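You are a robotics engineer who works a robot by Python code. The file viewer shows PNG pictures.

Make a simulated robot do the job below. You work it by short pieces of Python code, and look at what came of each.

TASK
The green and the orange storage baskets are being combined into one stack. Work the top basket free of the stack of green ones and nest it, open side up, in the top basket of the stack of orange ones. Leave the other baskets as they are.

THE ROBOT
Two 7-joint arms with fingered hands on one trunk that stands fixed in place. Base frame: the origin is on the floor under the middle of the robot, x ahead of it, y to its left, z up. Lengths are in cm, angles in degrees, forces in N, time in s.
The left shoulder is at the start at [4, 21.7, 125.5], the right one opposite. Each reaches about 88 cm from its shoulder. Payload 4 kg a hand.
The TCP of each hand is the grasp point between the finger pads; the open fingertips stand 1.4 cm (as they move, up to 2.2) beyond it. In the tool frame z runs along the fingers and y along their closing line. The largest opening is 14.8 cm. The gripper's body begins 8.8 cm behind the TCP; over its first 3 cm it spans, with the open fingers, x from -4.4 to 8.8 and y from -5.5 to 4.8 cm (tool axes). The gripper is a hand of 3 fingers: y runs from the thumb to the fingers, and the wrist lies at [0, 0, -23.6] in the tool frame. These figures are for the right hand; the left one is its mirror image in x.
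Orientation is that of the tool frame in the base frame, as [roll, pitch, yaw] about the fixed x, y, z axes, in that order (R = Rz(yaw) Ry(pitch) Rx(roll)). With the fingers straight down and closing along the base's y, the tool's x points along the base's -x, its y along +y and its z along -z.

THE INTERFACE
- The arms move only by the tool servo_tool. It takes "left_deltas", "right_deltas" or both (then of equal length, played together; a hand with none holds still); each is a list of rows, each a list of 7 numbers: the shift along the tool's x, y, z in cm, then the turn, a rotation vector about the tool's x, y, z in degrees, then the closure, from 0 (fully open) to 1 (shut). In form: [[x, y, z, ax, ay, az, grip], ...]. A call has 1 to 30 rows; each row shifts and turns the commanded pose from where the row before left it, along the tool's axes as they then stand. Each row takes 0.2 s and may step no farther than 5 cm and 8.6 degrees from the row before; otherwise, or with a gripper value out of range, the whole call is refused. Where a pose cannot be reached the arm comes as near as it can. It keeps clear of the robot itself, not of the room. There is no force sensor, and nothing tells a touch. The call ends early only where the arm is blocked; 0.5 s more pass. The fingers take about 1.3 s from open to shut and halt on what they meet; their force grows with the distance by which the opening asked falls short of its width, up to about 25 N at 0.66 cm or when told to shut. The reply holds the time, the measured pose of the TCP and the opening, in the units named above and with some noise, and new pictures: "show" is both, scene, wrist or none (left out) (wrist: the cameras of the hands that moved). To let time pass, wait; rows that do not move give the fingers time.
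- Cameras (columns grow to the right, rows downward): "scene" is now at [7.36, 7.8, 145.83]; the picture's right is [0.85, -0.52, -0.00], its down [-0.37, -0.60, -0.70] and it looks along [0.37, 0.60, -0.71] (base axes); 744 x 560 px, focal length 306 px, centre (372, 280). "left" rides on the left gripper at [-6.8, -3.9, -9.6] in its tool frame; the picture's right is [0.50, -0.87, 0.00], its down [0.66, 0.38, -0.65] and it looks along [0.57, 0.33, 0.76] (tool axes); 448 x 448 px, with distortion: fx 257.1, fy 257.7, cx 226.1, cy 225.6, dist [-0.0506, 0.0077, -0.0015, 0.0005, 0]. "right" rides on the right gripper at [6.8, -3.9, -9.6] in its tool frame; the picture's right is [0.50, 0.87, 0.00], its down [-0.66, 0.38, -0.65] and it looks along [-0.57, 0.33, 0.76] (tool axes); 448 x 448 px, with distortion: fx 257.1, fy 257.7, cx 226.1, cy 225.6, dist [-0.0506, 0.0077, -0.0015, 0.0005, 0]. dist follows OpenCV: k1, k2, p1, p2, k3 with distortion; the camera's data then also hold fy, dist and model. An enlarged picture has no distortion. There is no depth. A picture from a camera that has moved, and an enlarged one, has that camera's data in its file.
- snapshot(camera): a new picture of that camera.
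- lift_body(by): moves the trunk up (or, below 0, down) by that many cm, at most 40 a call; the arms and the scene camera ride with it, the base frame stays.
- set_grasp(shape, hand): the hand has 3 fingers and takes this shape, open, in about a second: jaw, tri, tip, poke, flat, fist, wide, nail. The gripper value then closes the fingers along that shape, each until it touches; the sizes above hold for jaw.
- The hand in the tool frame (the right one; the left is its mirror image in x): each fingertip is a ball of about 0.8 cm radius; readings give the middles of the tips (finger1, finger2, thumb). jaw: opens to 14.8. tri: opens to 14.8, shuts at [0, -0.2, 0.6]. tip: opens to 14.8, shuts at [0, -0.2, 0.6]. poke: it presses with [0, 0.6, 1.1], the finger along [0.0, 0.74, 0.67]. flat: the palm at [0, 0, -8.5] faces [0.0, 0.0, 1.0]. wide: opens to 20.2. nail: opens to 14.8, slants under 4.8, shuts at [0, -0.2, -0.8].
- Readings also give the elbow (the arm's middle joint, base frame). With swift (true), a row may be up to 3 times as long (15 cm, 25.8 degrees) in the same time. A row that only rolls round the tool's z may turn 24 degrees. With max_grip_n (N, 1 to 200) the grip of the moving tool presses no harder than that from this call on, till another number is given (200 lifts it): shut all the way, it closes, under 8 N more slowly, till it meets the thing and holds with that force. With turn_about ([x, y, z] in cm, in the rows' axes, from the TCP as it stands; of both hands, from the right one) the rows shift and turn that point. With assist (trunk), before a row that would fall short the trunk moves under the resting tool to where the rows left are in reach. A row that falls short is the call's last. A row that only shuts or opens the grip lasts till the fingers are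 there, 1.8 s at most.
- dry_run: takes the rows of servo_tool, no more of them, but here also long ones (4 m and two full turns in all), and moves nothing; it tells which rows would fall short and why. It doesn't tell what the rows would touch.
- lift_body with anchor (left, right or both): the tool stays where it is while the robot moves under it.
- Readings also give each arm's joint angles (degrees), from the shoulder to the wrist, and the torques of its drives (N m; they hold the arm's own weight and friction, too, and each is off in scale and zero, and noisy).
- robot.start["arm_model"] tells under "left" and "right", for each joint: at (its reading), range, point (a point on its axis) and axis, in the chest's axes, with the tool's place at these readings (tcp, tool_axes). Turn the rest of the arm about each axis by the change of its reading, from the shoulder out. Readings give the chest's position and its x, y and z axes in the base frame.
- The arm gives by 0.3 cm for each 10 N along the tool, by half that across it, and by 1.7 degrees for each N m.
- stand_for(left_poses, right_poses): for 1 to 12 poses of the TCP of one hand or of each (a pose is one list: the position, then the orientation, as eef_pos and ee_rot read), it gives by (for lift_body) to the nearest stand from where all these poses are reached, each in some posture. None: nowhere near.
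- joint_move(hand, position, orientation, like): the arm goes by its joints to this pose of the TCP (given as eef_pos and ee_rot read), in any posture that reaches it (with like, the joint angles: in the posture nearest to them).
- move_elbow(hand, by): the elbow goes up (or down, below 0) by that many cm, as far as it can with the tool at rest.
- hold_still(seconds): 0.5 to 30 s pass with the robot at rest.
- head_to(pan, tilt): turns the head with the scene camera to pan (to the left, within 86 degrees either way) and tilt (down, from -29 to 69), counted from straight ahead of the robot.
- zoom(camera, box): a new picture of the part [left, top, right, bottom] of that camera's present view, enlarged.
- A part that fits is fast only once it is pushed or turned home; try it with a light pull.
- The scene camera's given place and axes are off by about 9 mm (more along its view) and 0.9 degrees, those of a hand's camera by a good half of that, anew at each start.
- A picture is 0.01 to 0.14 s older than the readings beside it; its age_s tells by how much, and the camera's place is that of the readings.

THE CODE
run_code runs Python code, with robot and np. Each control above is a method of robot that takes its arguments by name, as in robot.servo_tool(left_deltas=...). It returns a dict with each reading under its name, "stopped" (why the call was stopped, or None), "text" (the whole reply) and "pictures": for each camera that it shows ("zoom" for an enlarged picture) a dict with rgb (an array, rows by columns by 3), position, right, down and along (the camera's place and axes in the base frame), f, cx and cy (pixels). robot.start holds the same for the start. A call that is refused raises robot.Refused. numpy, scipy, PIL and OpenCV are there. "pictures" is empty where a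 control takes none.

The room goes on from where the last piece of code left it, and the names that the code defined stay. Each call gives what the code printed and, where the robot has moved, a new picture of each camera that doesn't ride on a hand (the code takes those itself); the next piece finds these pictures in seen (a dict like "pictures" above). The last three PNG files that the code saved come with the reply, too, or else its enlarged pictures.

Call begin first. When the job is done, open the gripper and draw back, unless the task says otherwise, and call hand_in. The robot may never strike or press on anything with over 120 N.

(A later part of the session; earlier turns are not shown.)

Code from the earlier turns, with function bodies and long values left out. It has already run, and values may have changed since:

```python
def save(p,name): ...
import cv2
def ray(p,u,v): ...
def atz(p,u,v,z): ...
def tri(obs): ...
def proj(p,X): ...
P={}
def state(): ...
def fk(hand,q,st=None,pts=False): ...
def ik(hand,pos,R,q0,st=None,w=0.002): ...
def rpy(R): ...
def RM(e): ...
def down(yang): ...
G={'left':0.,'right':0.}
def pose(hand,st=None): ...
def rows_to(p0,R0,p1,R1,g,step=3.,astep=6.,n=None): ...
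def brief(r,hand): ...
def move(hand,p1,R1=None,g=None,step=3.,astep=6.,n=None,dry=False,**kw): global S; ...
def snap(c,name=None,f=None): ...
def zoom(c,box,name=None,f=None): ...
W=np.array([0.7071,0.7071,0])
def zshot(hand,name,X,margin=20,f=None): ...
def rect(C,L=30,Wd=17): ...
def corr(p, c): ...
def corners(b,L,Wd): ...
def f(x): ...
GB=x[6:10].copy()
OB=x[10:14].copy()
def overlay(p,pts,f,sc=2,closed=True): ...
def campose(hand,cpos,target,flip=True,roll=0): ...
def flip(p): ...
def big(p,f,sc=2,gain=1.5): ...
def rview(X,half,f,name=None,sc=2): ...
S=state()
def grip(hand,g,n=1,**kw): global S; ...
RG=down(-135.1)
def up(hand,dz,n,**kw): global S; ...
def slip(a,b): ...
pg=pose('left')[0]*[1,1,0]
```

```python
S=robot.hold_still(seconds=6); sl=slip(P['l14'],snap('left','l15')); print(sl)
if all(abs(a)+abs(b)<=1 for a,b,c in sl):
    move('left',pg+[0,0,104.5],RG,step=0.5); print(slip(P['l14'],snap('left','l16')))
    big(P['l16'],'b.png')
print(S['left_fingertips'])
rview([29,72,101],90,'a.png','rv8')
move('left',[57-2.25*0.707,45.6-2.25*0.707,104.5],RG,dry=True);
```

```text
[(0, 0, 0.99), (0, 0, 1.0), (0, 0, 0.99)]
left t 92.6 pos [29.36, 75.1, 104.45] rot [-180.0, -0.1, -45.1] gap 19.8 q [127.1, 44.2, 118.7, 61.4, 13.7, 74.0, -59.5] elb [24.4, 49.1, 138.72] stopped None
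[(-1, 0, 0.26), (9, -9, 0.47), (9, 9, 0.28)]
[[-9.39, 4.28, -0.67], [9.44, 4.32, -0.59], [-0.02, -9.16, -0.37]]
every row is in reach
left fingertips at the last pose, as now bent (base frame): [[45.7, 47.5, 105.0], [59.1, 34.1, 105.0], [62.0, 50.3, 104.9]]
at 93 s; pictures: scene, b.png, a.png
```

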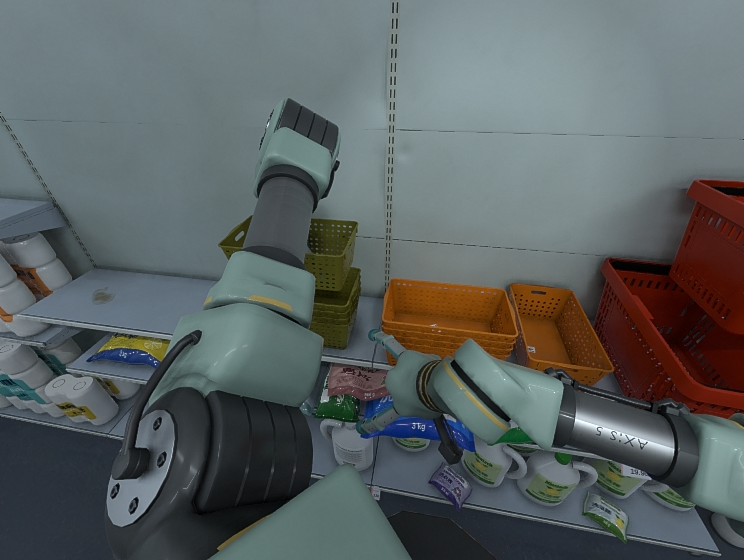

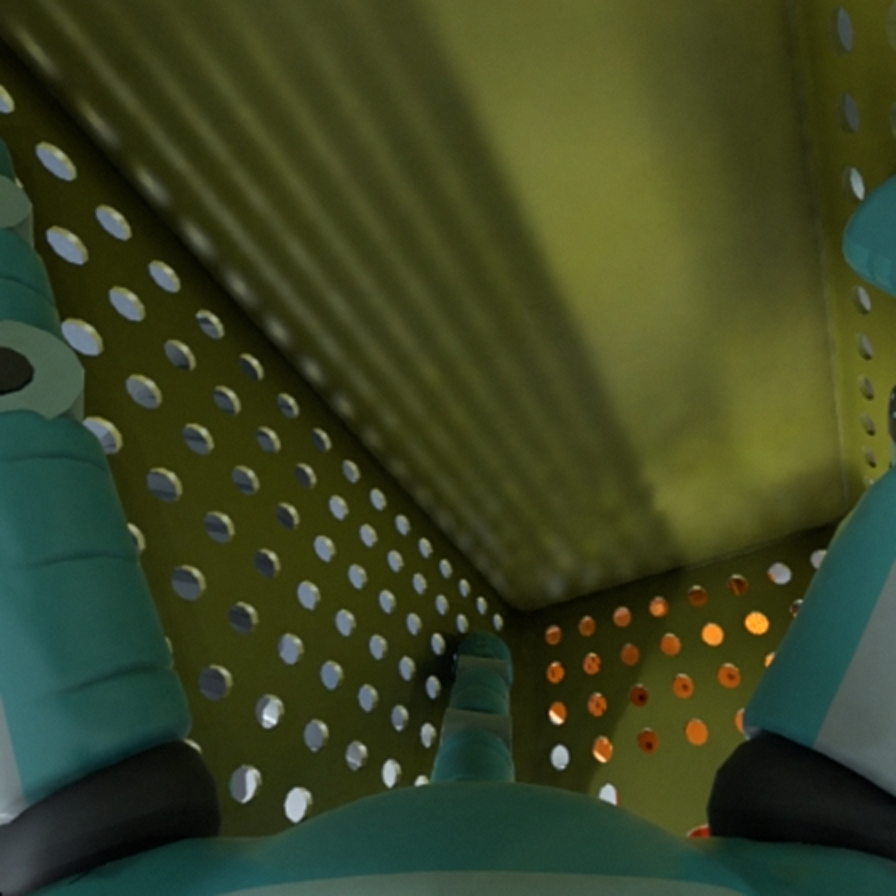

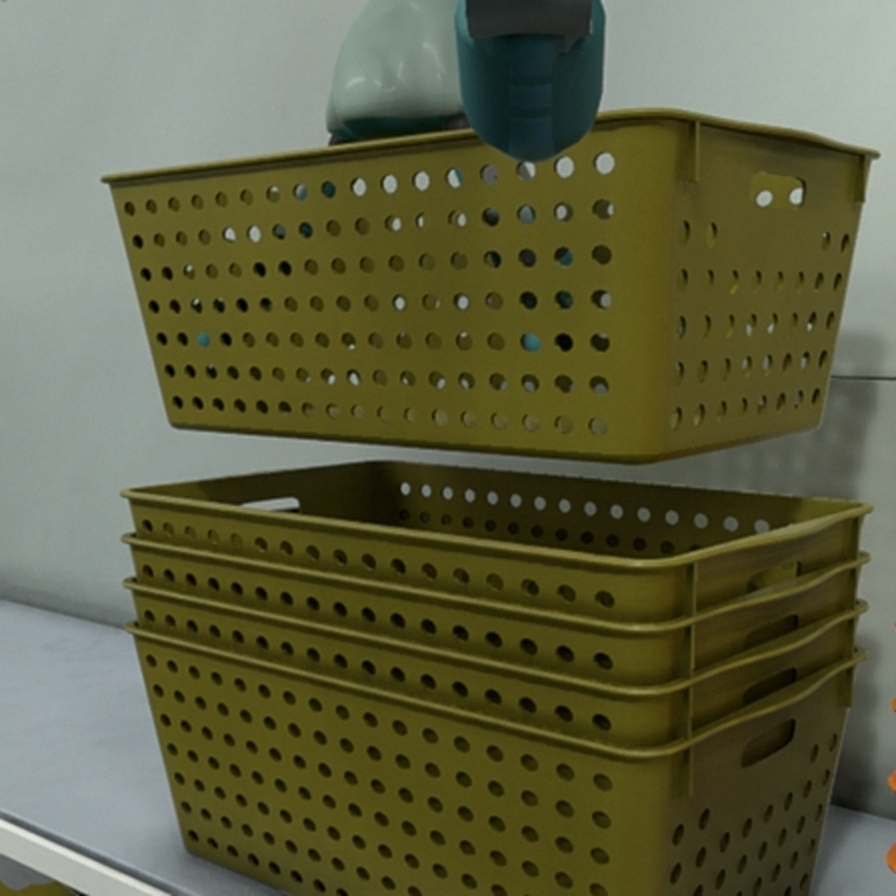

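```python
pv,Rv=campose('right',np.array([30,6,105.]),[55,44,99])
r=move('right',pv,Rv,dry=True)
if 'every row' in r['text']:
    move('right',pv,Rv)
    po=np.array([29.42,74.75,0])+np.r_[OB[:2]-GB[:2],0]
    RO=down(-135.3)
    move('left',po+[0,0,104.7],RO,step=1.4)
    move('left',po+[0,0,104.5],RO)
    print(S['left_fingertips'])
    rview([57,45.6,99],100,'a.png','rv9'); big(snap('left','l17'),'b.png',1)
```

```text
every row is in reach
right fingertips at the last pose, as now bent (base frame): [[29.2, 17.9, 99.8], [40.2, 21.7, 108.0], [41.1, 10.2, 99.7]]
right t 94.5 pos [36.91, 16.31, 103.07] rot [155.7, 35.0, -161.1] gap 14.75 q [83.9, 5.5, -94.0, 127.9, -162.6, 88.1, 165.8] elb [40.43, -22.09, 121.37] stopped None
left t 101.1 pos [55.22, 43.84, 104.54] rot [179.9, 0.1, -45.7] gap 19.8 q [113.6, -1.0, 127.4, 73.5, 31.9, 77.3, -33.8] elb [38.27, 23.76, 138.61] stopped None
left t 102.0 pos [55.09, 43.9, 104.75] rot [179.6, 0.0, -45.2] gap 19.82 q [113.6, -1.0, 127.2, 73.4, 31.8, 77.7, -33.5] elb [38.27, 23.76, 138.61] stopped None
[[-9.5, 4.25, -0.56], [9.53, 4.31, -0.64], [-0.02, -9.16, -0.37]]
at 102 s; pictures: scene, a.png, b.png
```

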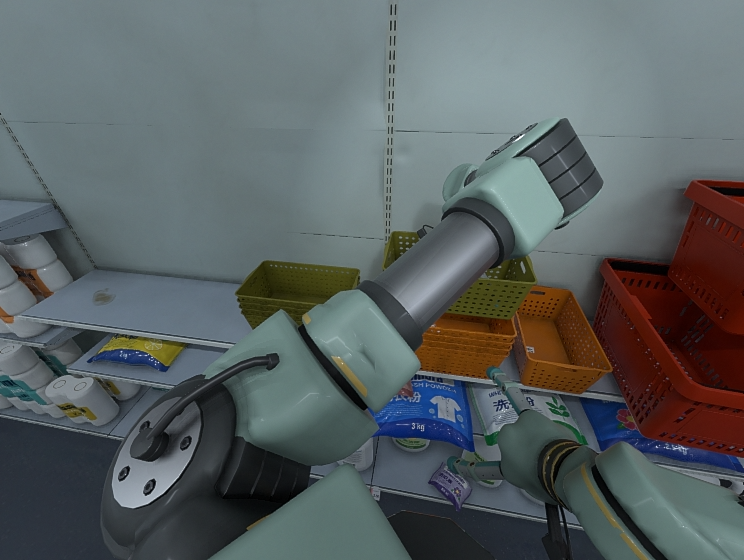

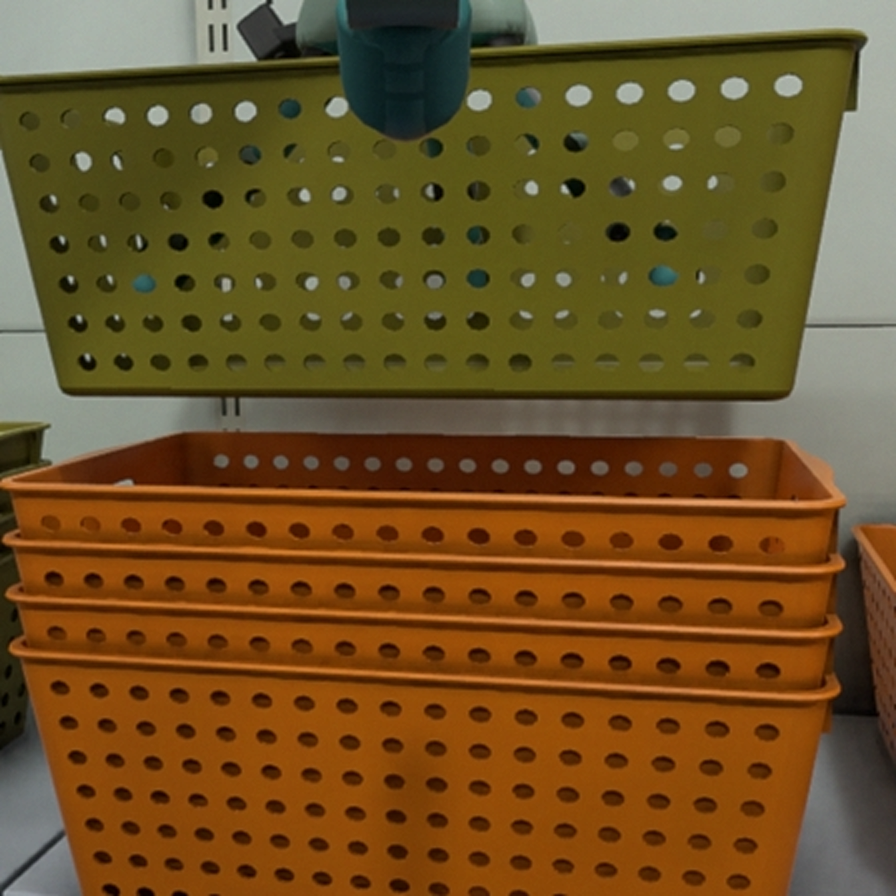

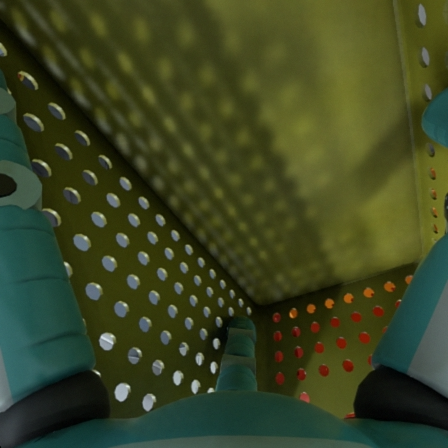

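```python
move('left',po+[0,0,97.5],RO,step=0.6)
print(S['left_joint torques'],S['left_fingertips'])
rview([57,45.6,97],108,'a.png','rv10'); zoom('scene',[420,240,560,390],'z5','b.png');
```

```text
left t 105.2 pos [55.36, 43.59, 97.47] rot [-179.5, -0.3, -45.3] gap 19.83 q [105.1, -1.9, 125.9, 74.1, 43.4, 72.6, -36.2] elb [39.85, 22.8, 133.12] stopped None
[18.69, -2.29, -5.55, -2.39, 0.01, -0.17, -0.1] [[-9.5, 4.25, -0.56], [9.53, 4.31, -0.64], [-0.02, -9.16, -0.37]]
at 105 s; pictures: scene, a.png, b.png
```

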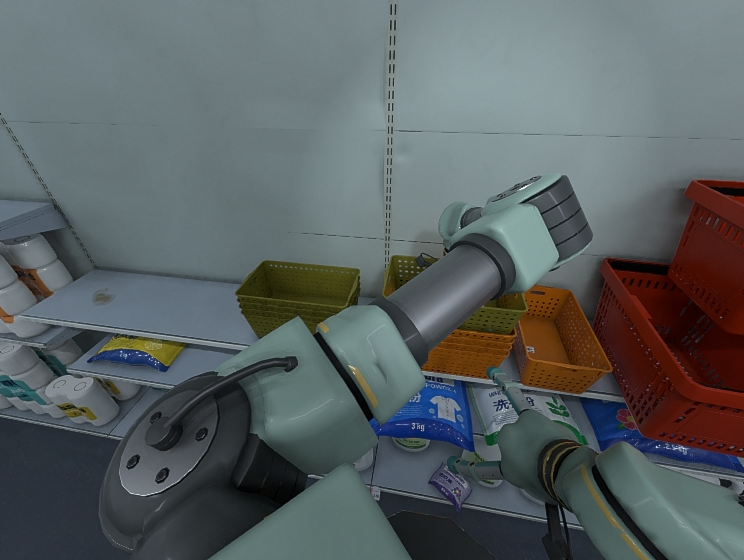

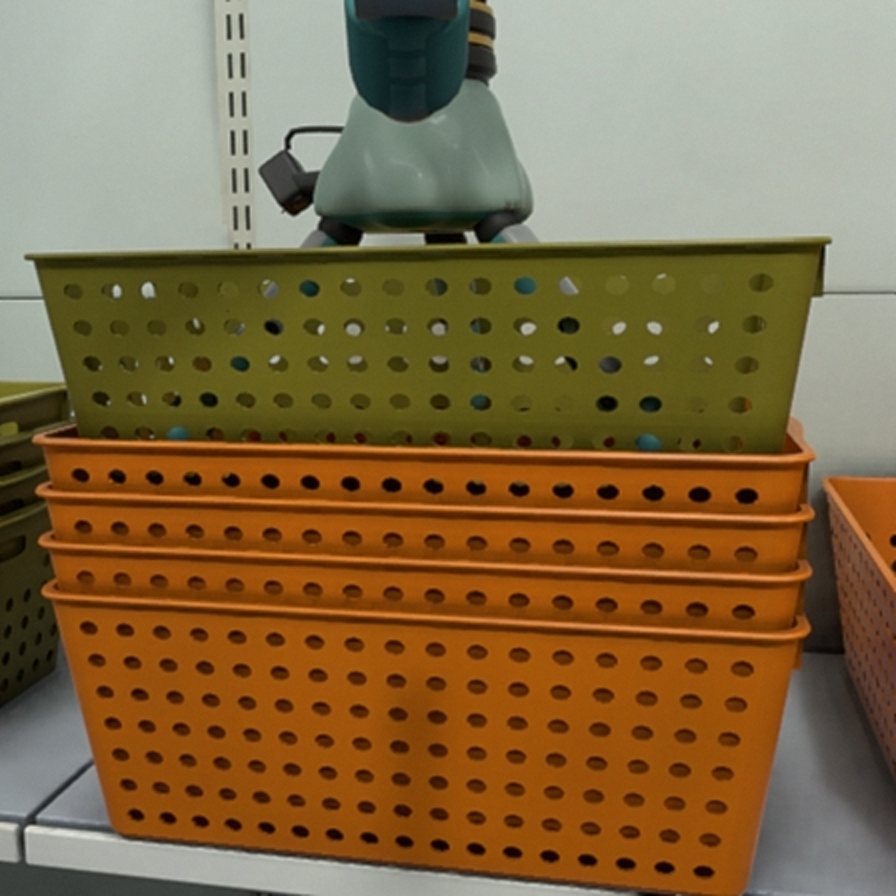

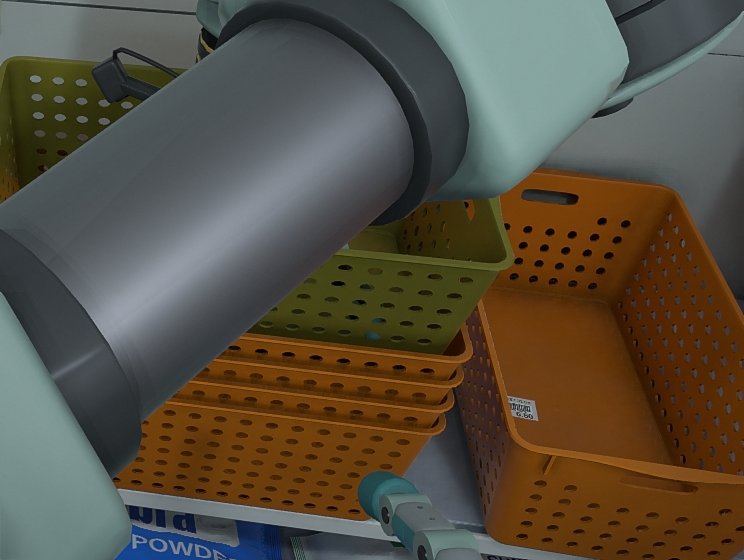

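```python
move('left',po+[0,0,93.3],RO,step=0.4)
print(S['left_joint torques'],S['left_fingertips'])
rview([57,45.6,97],108,'a.png','rv11'); zoom('scene',[420,240,560,390],'z6','b.png');
```

```text
left t 108.1 pos [55.23, 44.13, 93.19] rot [179.9, 0.1, -45.2] gap 19.83 q [100.0, -0.5, 126.8, 71.1, 46.5, 70.3, -35.4] elb [40.04, 24.0, 129.88] stopped None
[19.01, -1.15, -5.24, -2.29, -0.03, -0.09, -0.09] [[-9.5, 4.25, -0.56], [9.53, 4.31, -0.64], [-0.02, -9.16, -0.37]]
at 108 s; pictures: scene, a.png, b.png
```

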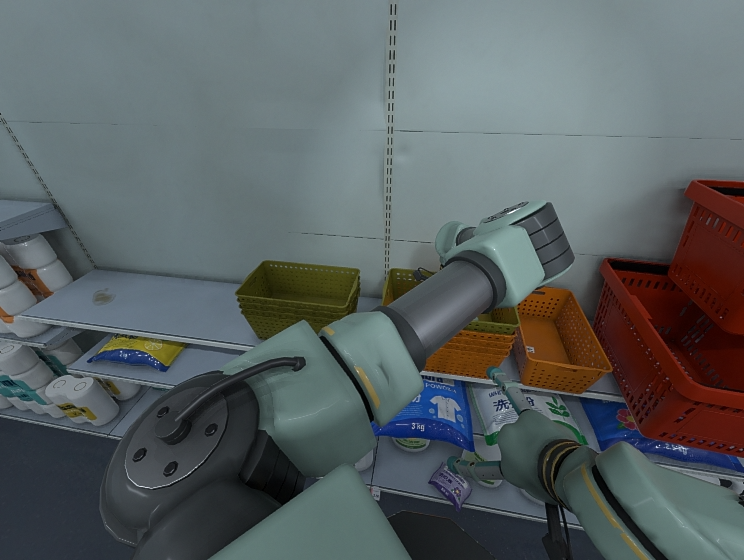

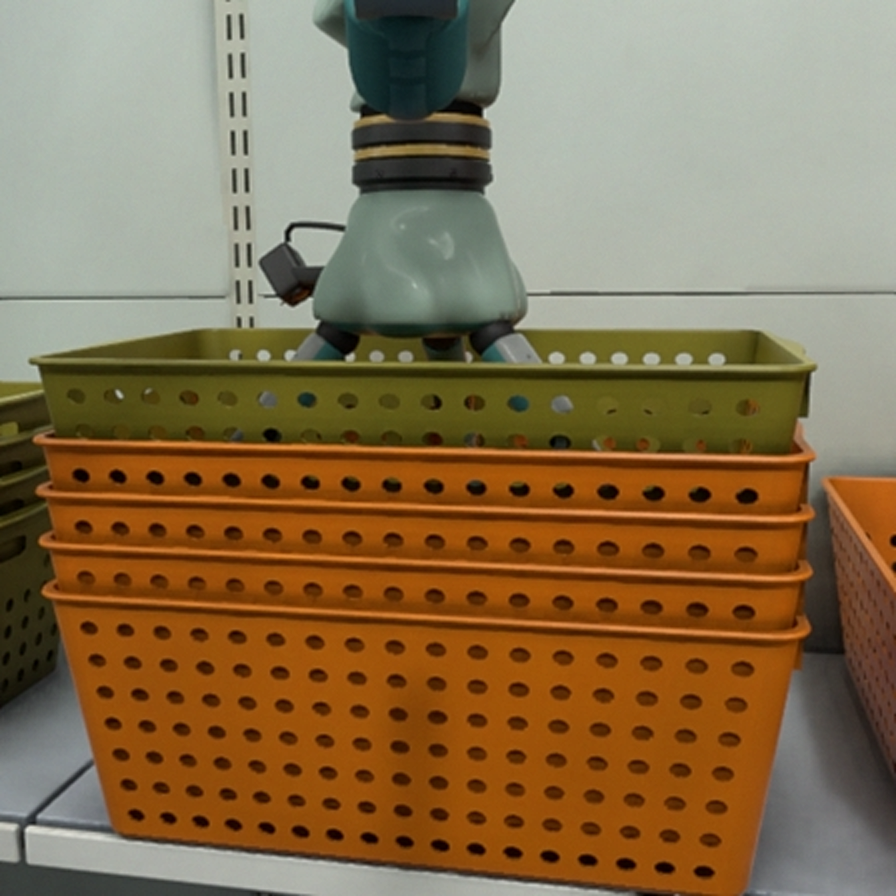

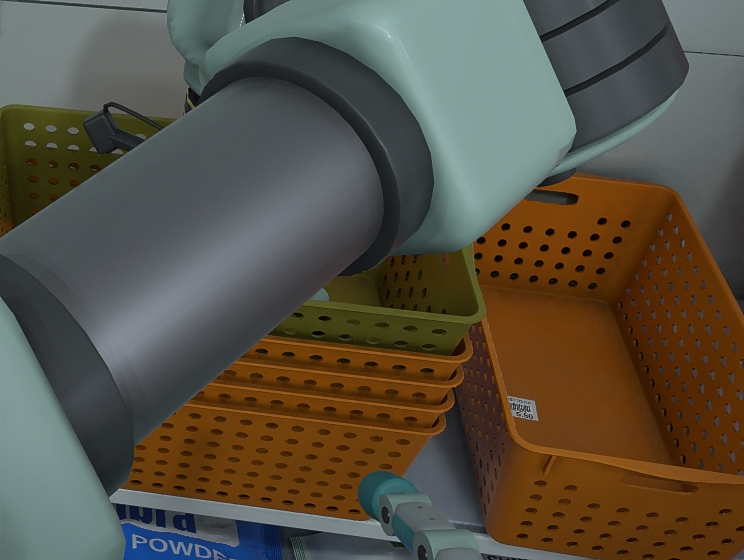

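```python
up('left',-1.3,7)
rview([57,45.6,97],108,'a.png','rv12')
for g in(0.1,0.2,0.4): grip('left',g,2)
rview([57,45.6,97],108,'b.png','rv13');
```

```text
left t 110.1 pos [55.2, 44.09, 91.94] rot [179.8, 0.1, -45.3] gap 19.83 q [98.6, -0.1, 127.1, 70.3, 47.4, 69.7, -35.2] elb [40.09, 24.26, 129.19] stopped None
  tq [16.72, -0.09, -5.14, -2.08, -0.19, -0.45, -0.06] tips [[-9.56, 4.4, -0.57], [9.53, 4.31, -0.64], [-0.02, -9.16, -0.37]]
g 0.1 gap 17.3 tips [[-7.69, 4.42, -0.03], [7.68, 4.44, 0.02], [-0.03, -9.06, -0.06]] r [8.87 8.87 9.06] pos [55.17, 44.14, 91.78] None
g 0.2 gap 16.1 tips [[-7.62, 4.41, 0.27], [7.62, 4.41, 0.19], [-0.03, -8.95, 0.27]] r [8.8  8.8  8.95] pos [55.16, 44.18, 91.75] None
g 0.4 gap 12.79 tips [[-5.8, 3.34, 0.68], [5.76, 3.36, 0.67], [0.04, -7.07, 0.67]] r [6.69 6.67 7.07] pos [55.24, 44.19, 91.84] None
at 114 s; pictures: scene, a.png, b.png
```

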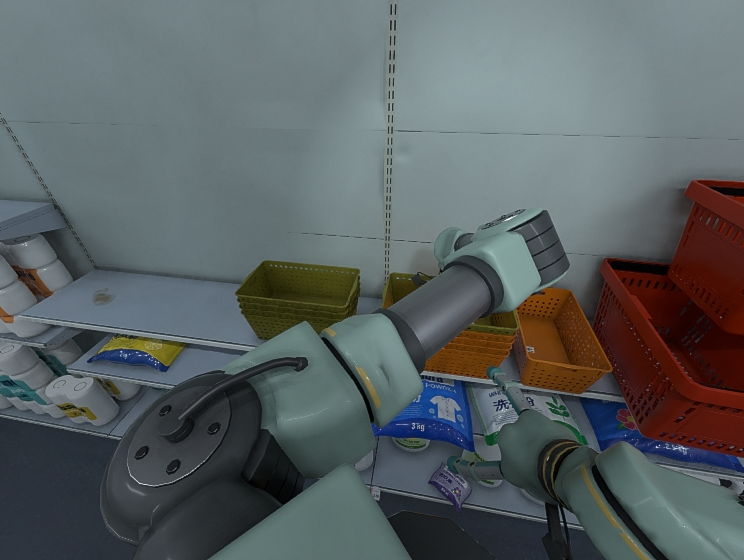

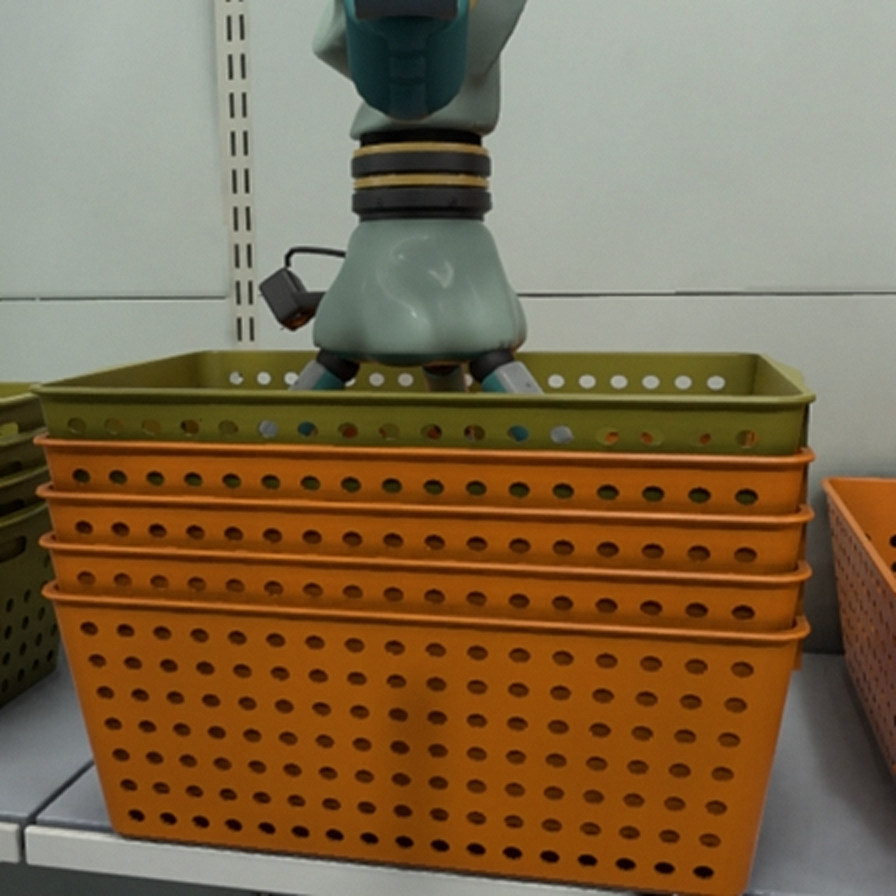

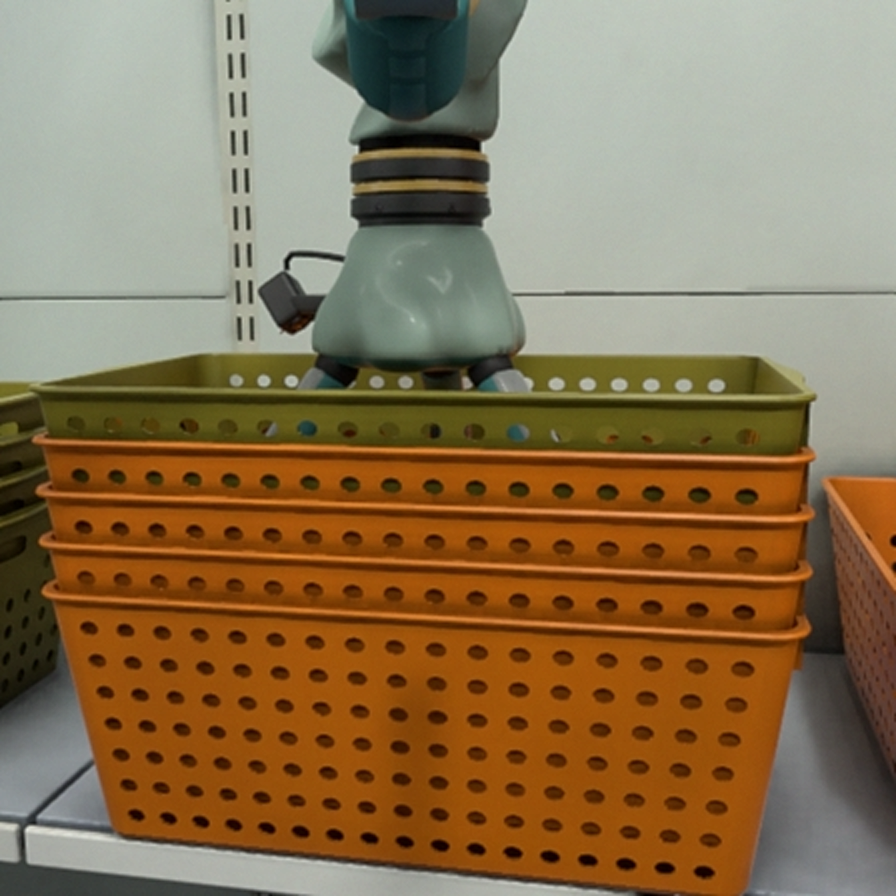

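```python
move('left',po+[0,0,118],RO,step=1.5)
move('left',[30,52,122],down(-100))
robot.set_grasp(shape='jaw',hand='left'); G['left']=0.; S=state(); grip('left',0.,2)
rview([57,45.6,97],108,'a.png','rv14')
zoom('scene',[350,240,630,400],'z7','b.png')
z=zshot('left','zl8',rect(np.array([57,45.6,97])),margin=30); big(flip(z),'c.png')
```

```text
left t 118.3 pos [55.57, 43.77, 117.95] rot [-180.0, 0.1, -45.2] gap 12.11 q [121.7, -1.7, 118.4, 64.3, 19.1, 99.4, -37.5] elb [35.55, 23.39, 143.71] stopped None
left t 120.8 pos [29.6, 52.25, 122.05] rot [-180.0, -0.1, -10.4] gap 12.11 q [138.0, 0.3, 99.2, 105.5, 19.4, 85.7, -39.6] elb [28.76, 24.65, 152.24] stopped None
g 0.0 gap 14.8 tips [[-7.09, 4.03, 0.62], [7.09, 4.13, 0.67], [-0.04, -8.14, 0.61]] r [8.16 8.21 8.14] pos [29.64, 52.25, 122.05] None
at 123 s; pictures: scene, a.png, b.png, c.png
```

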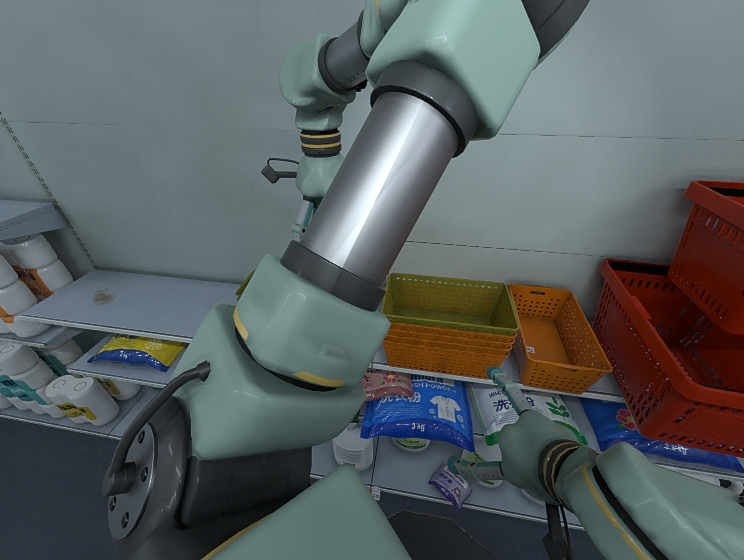

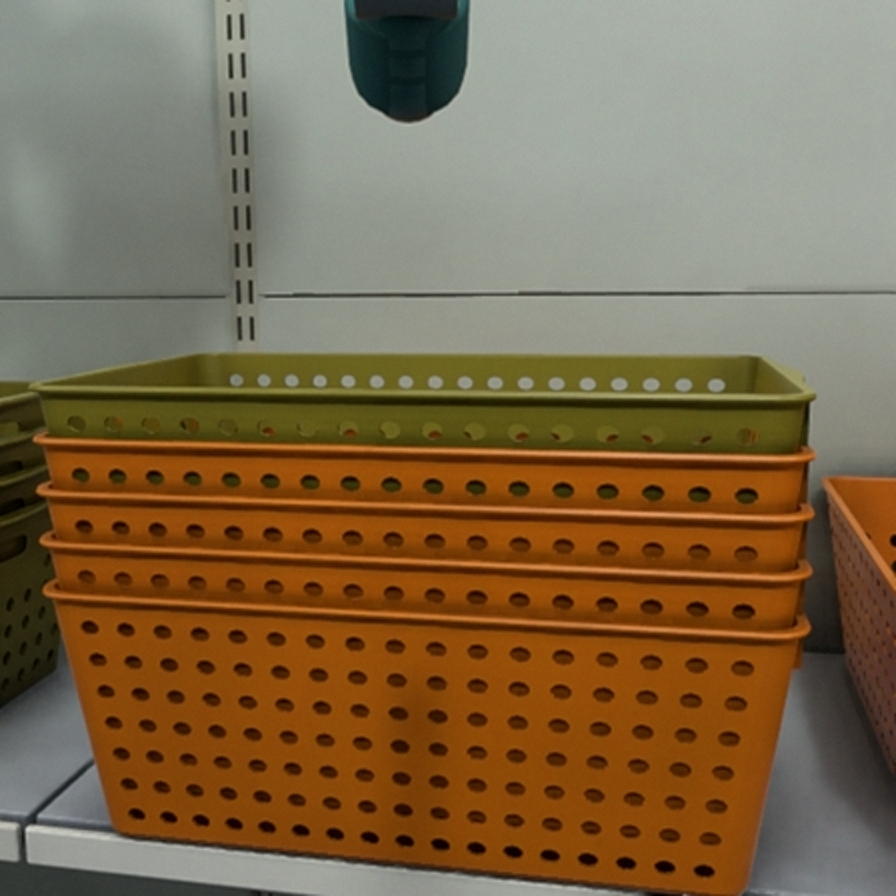

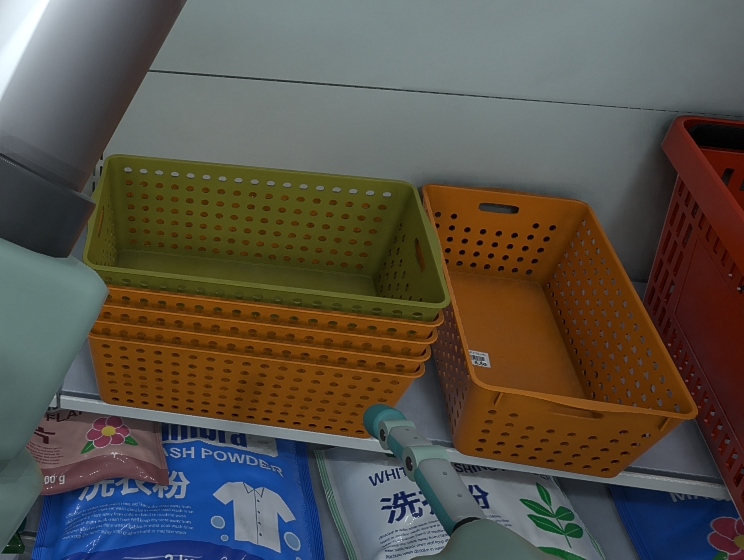

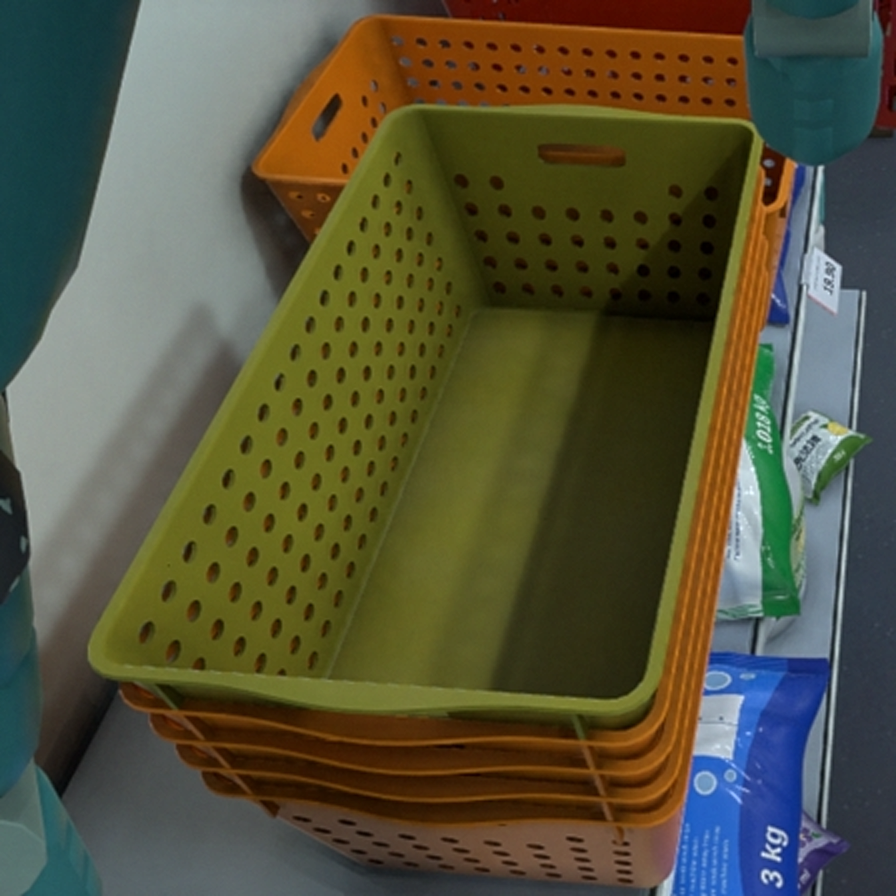

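```python
move('left',[30,42.5,123],down(-100))
pv,Rv=campose('right',np.array([27,8,107.]),[42,58,97])
r=move('right',pv,Rv,dry=True)
if 'every row' in r['text']: move('right',pv,Rv)
S=robot.hold_still(seconds=2)
rview([42,62,95],125,'a.png','rv15')
print(S['left_finger_gap'],S['right_finger_gap'])
```

```text
left t 124.3 pos [30.0, 42.7, 123.24] rot [180.0, -0.1, -10.0] gap 14.8 q [139.4, -14.8, 100.5, 117.4, 19.1, 88.2, -37.2] elb [28.0, 15.23, 152.55] stopped None
every row is in reach
right fingertips at the last pose, as now bent (base frame): [[22.6, 18.9, 101.2], [32.2, 26.1, 108.8], [36.2, 14.8, 101.2]]
right t 125.4 pos [30.44, 19.57, 104.23] rot [158.9, 32.9, -142.9] gap 14.75 q [85.7, -0.7, -92.5, 127.5, -152.1, 83.1, 156.7] elb [40.27, -18.36, 122.82] stopped None
14.8 14.75
at 127 s; pictures: scene, a.png
```

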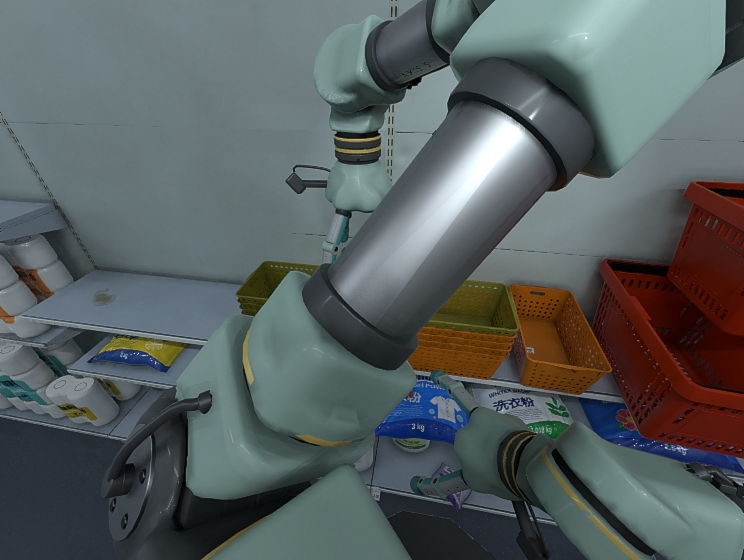

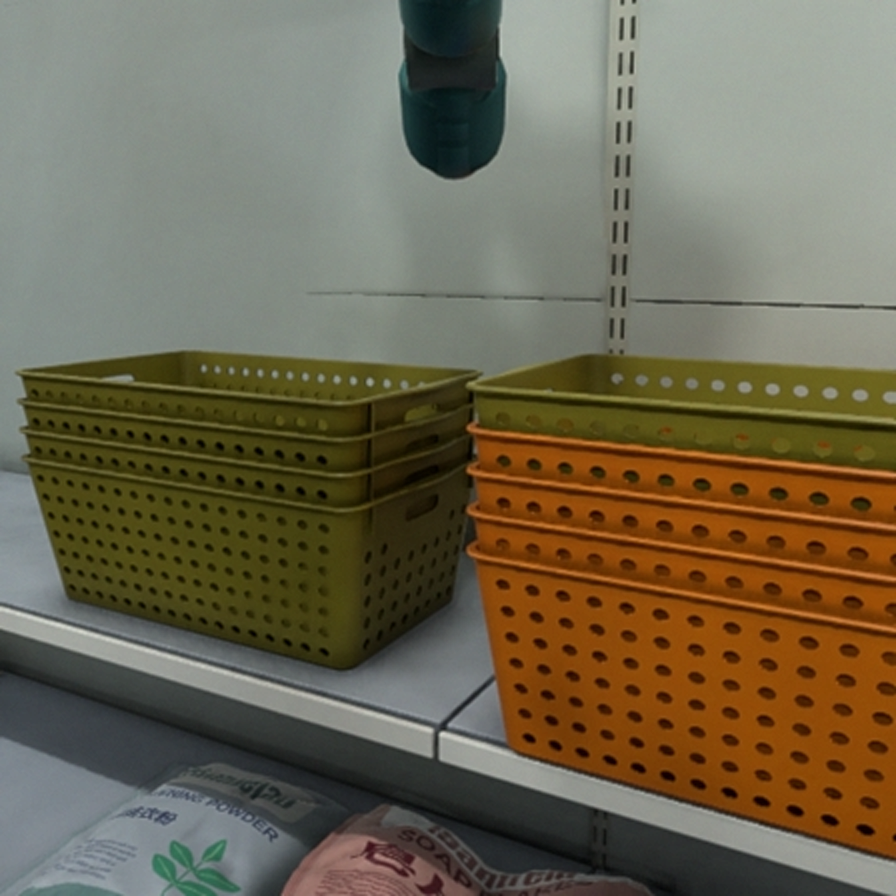

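Request:
hand_in()

```text
Handed in.
```

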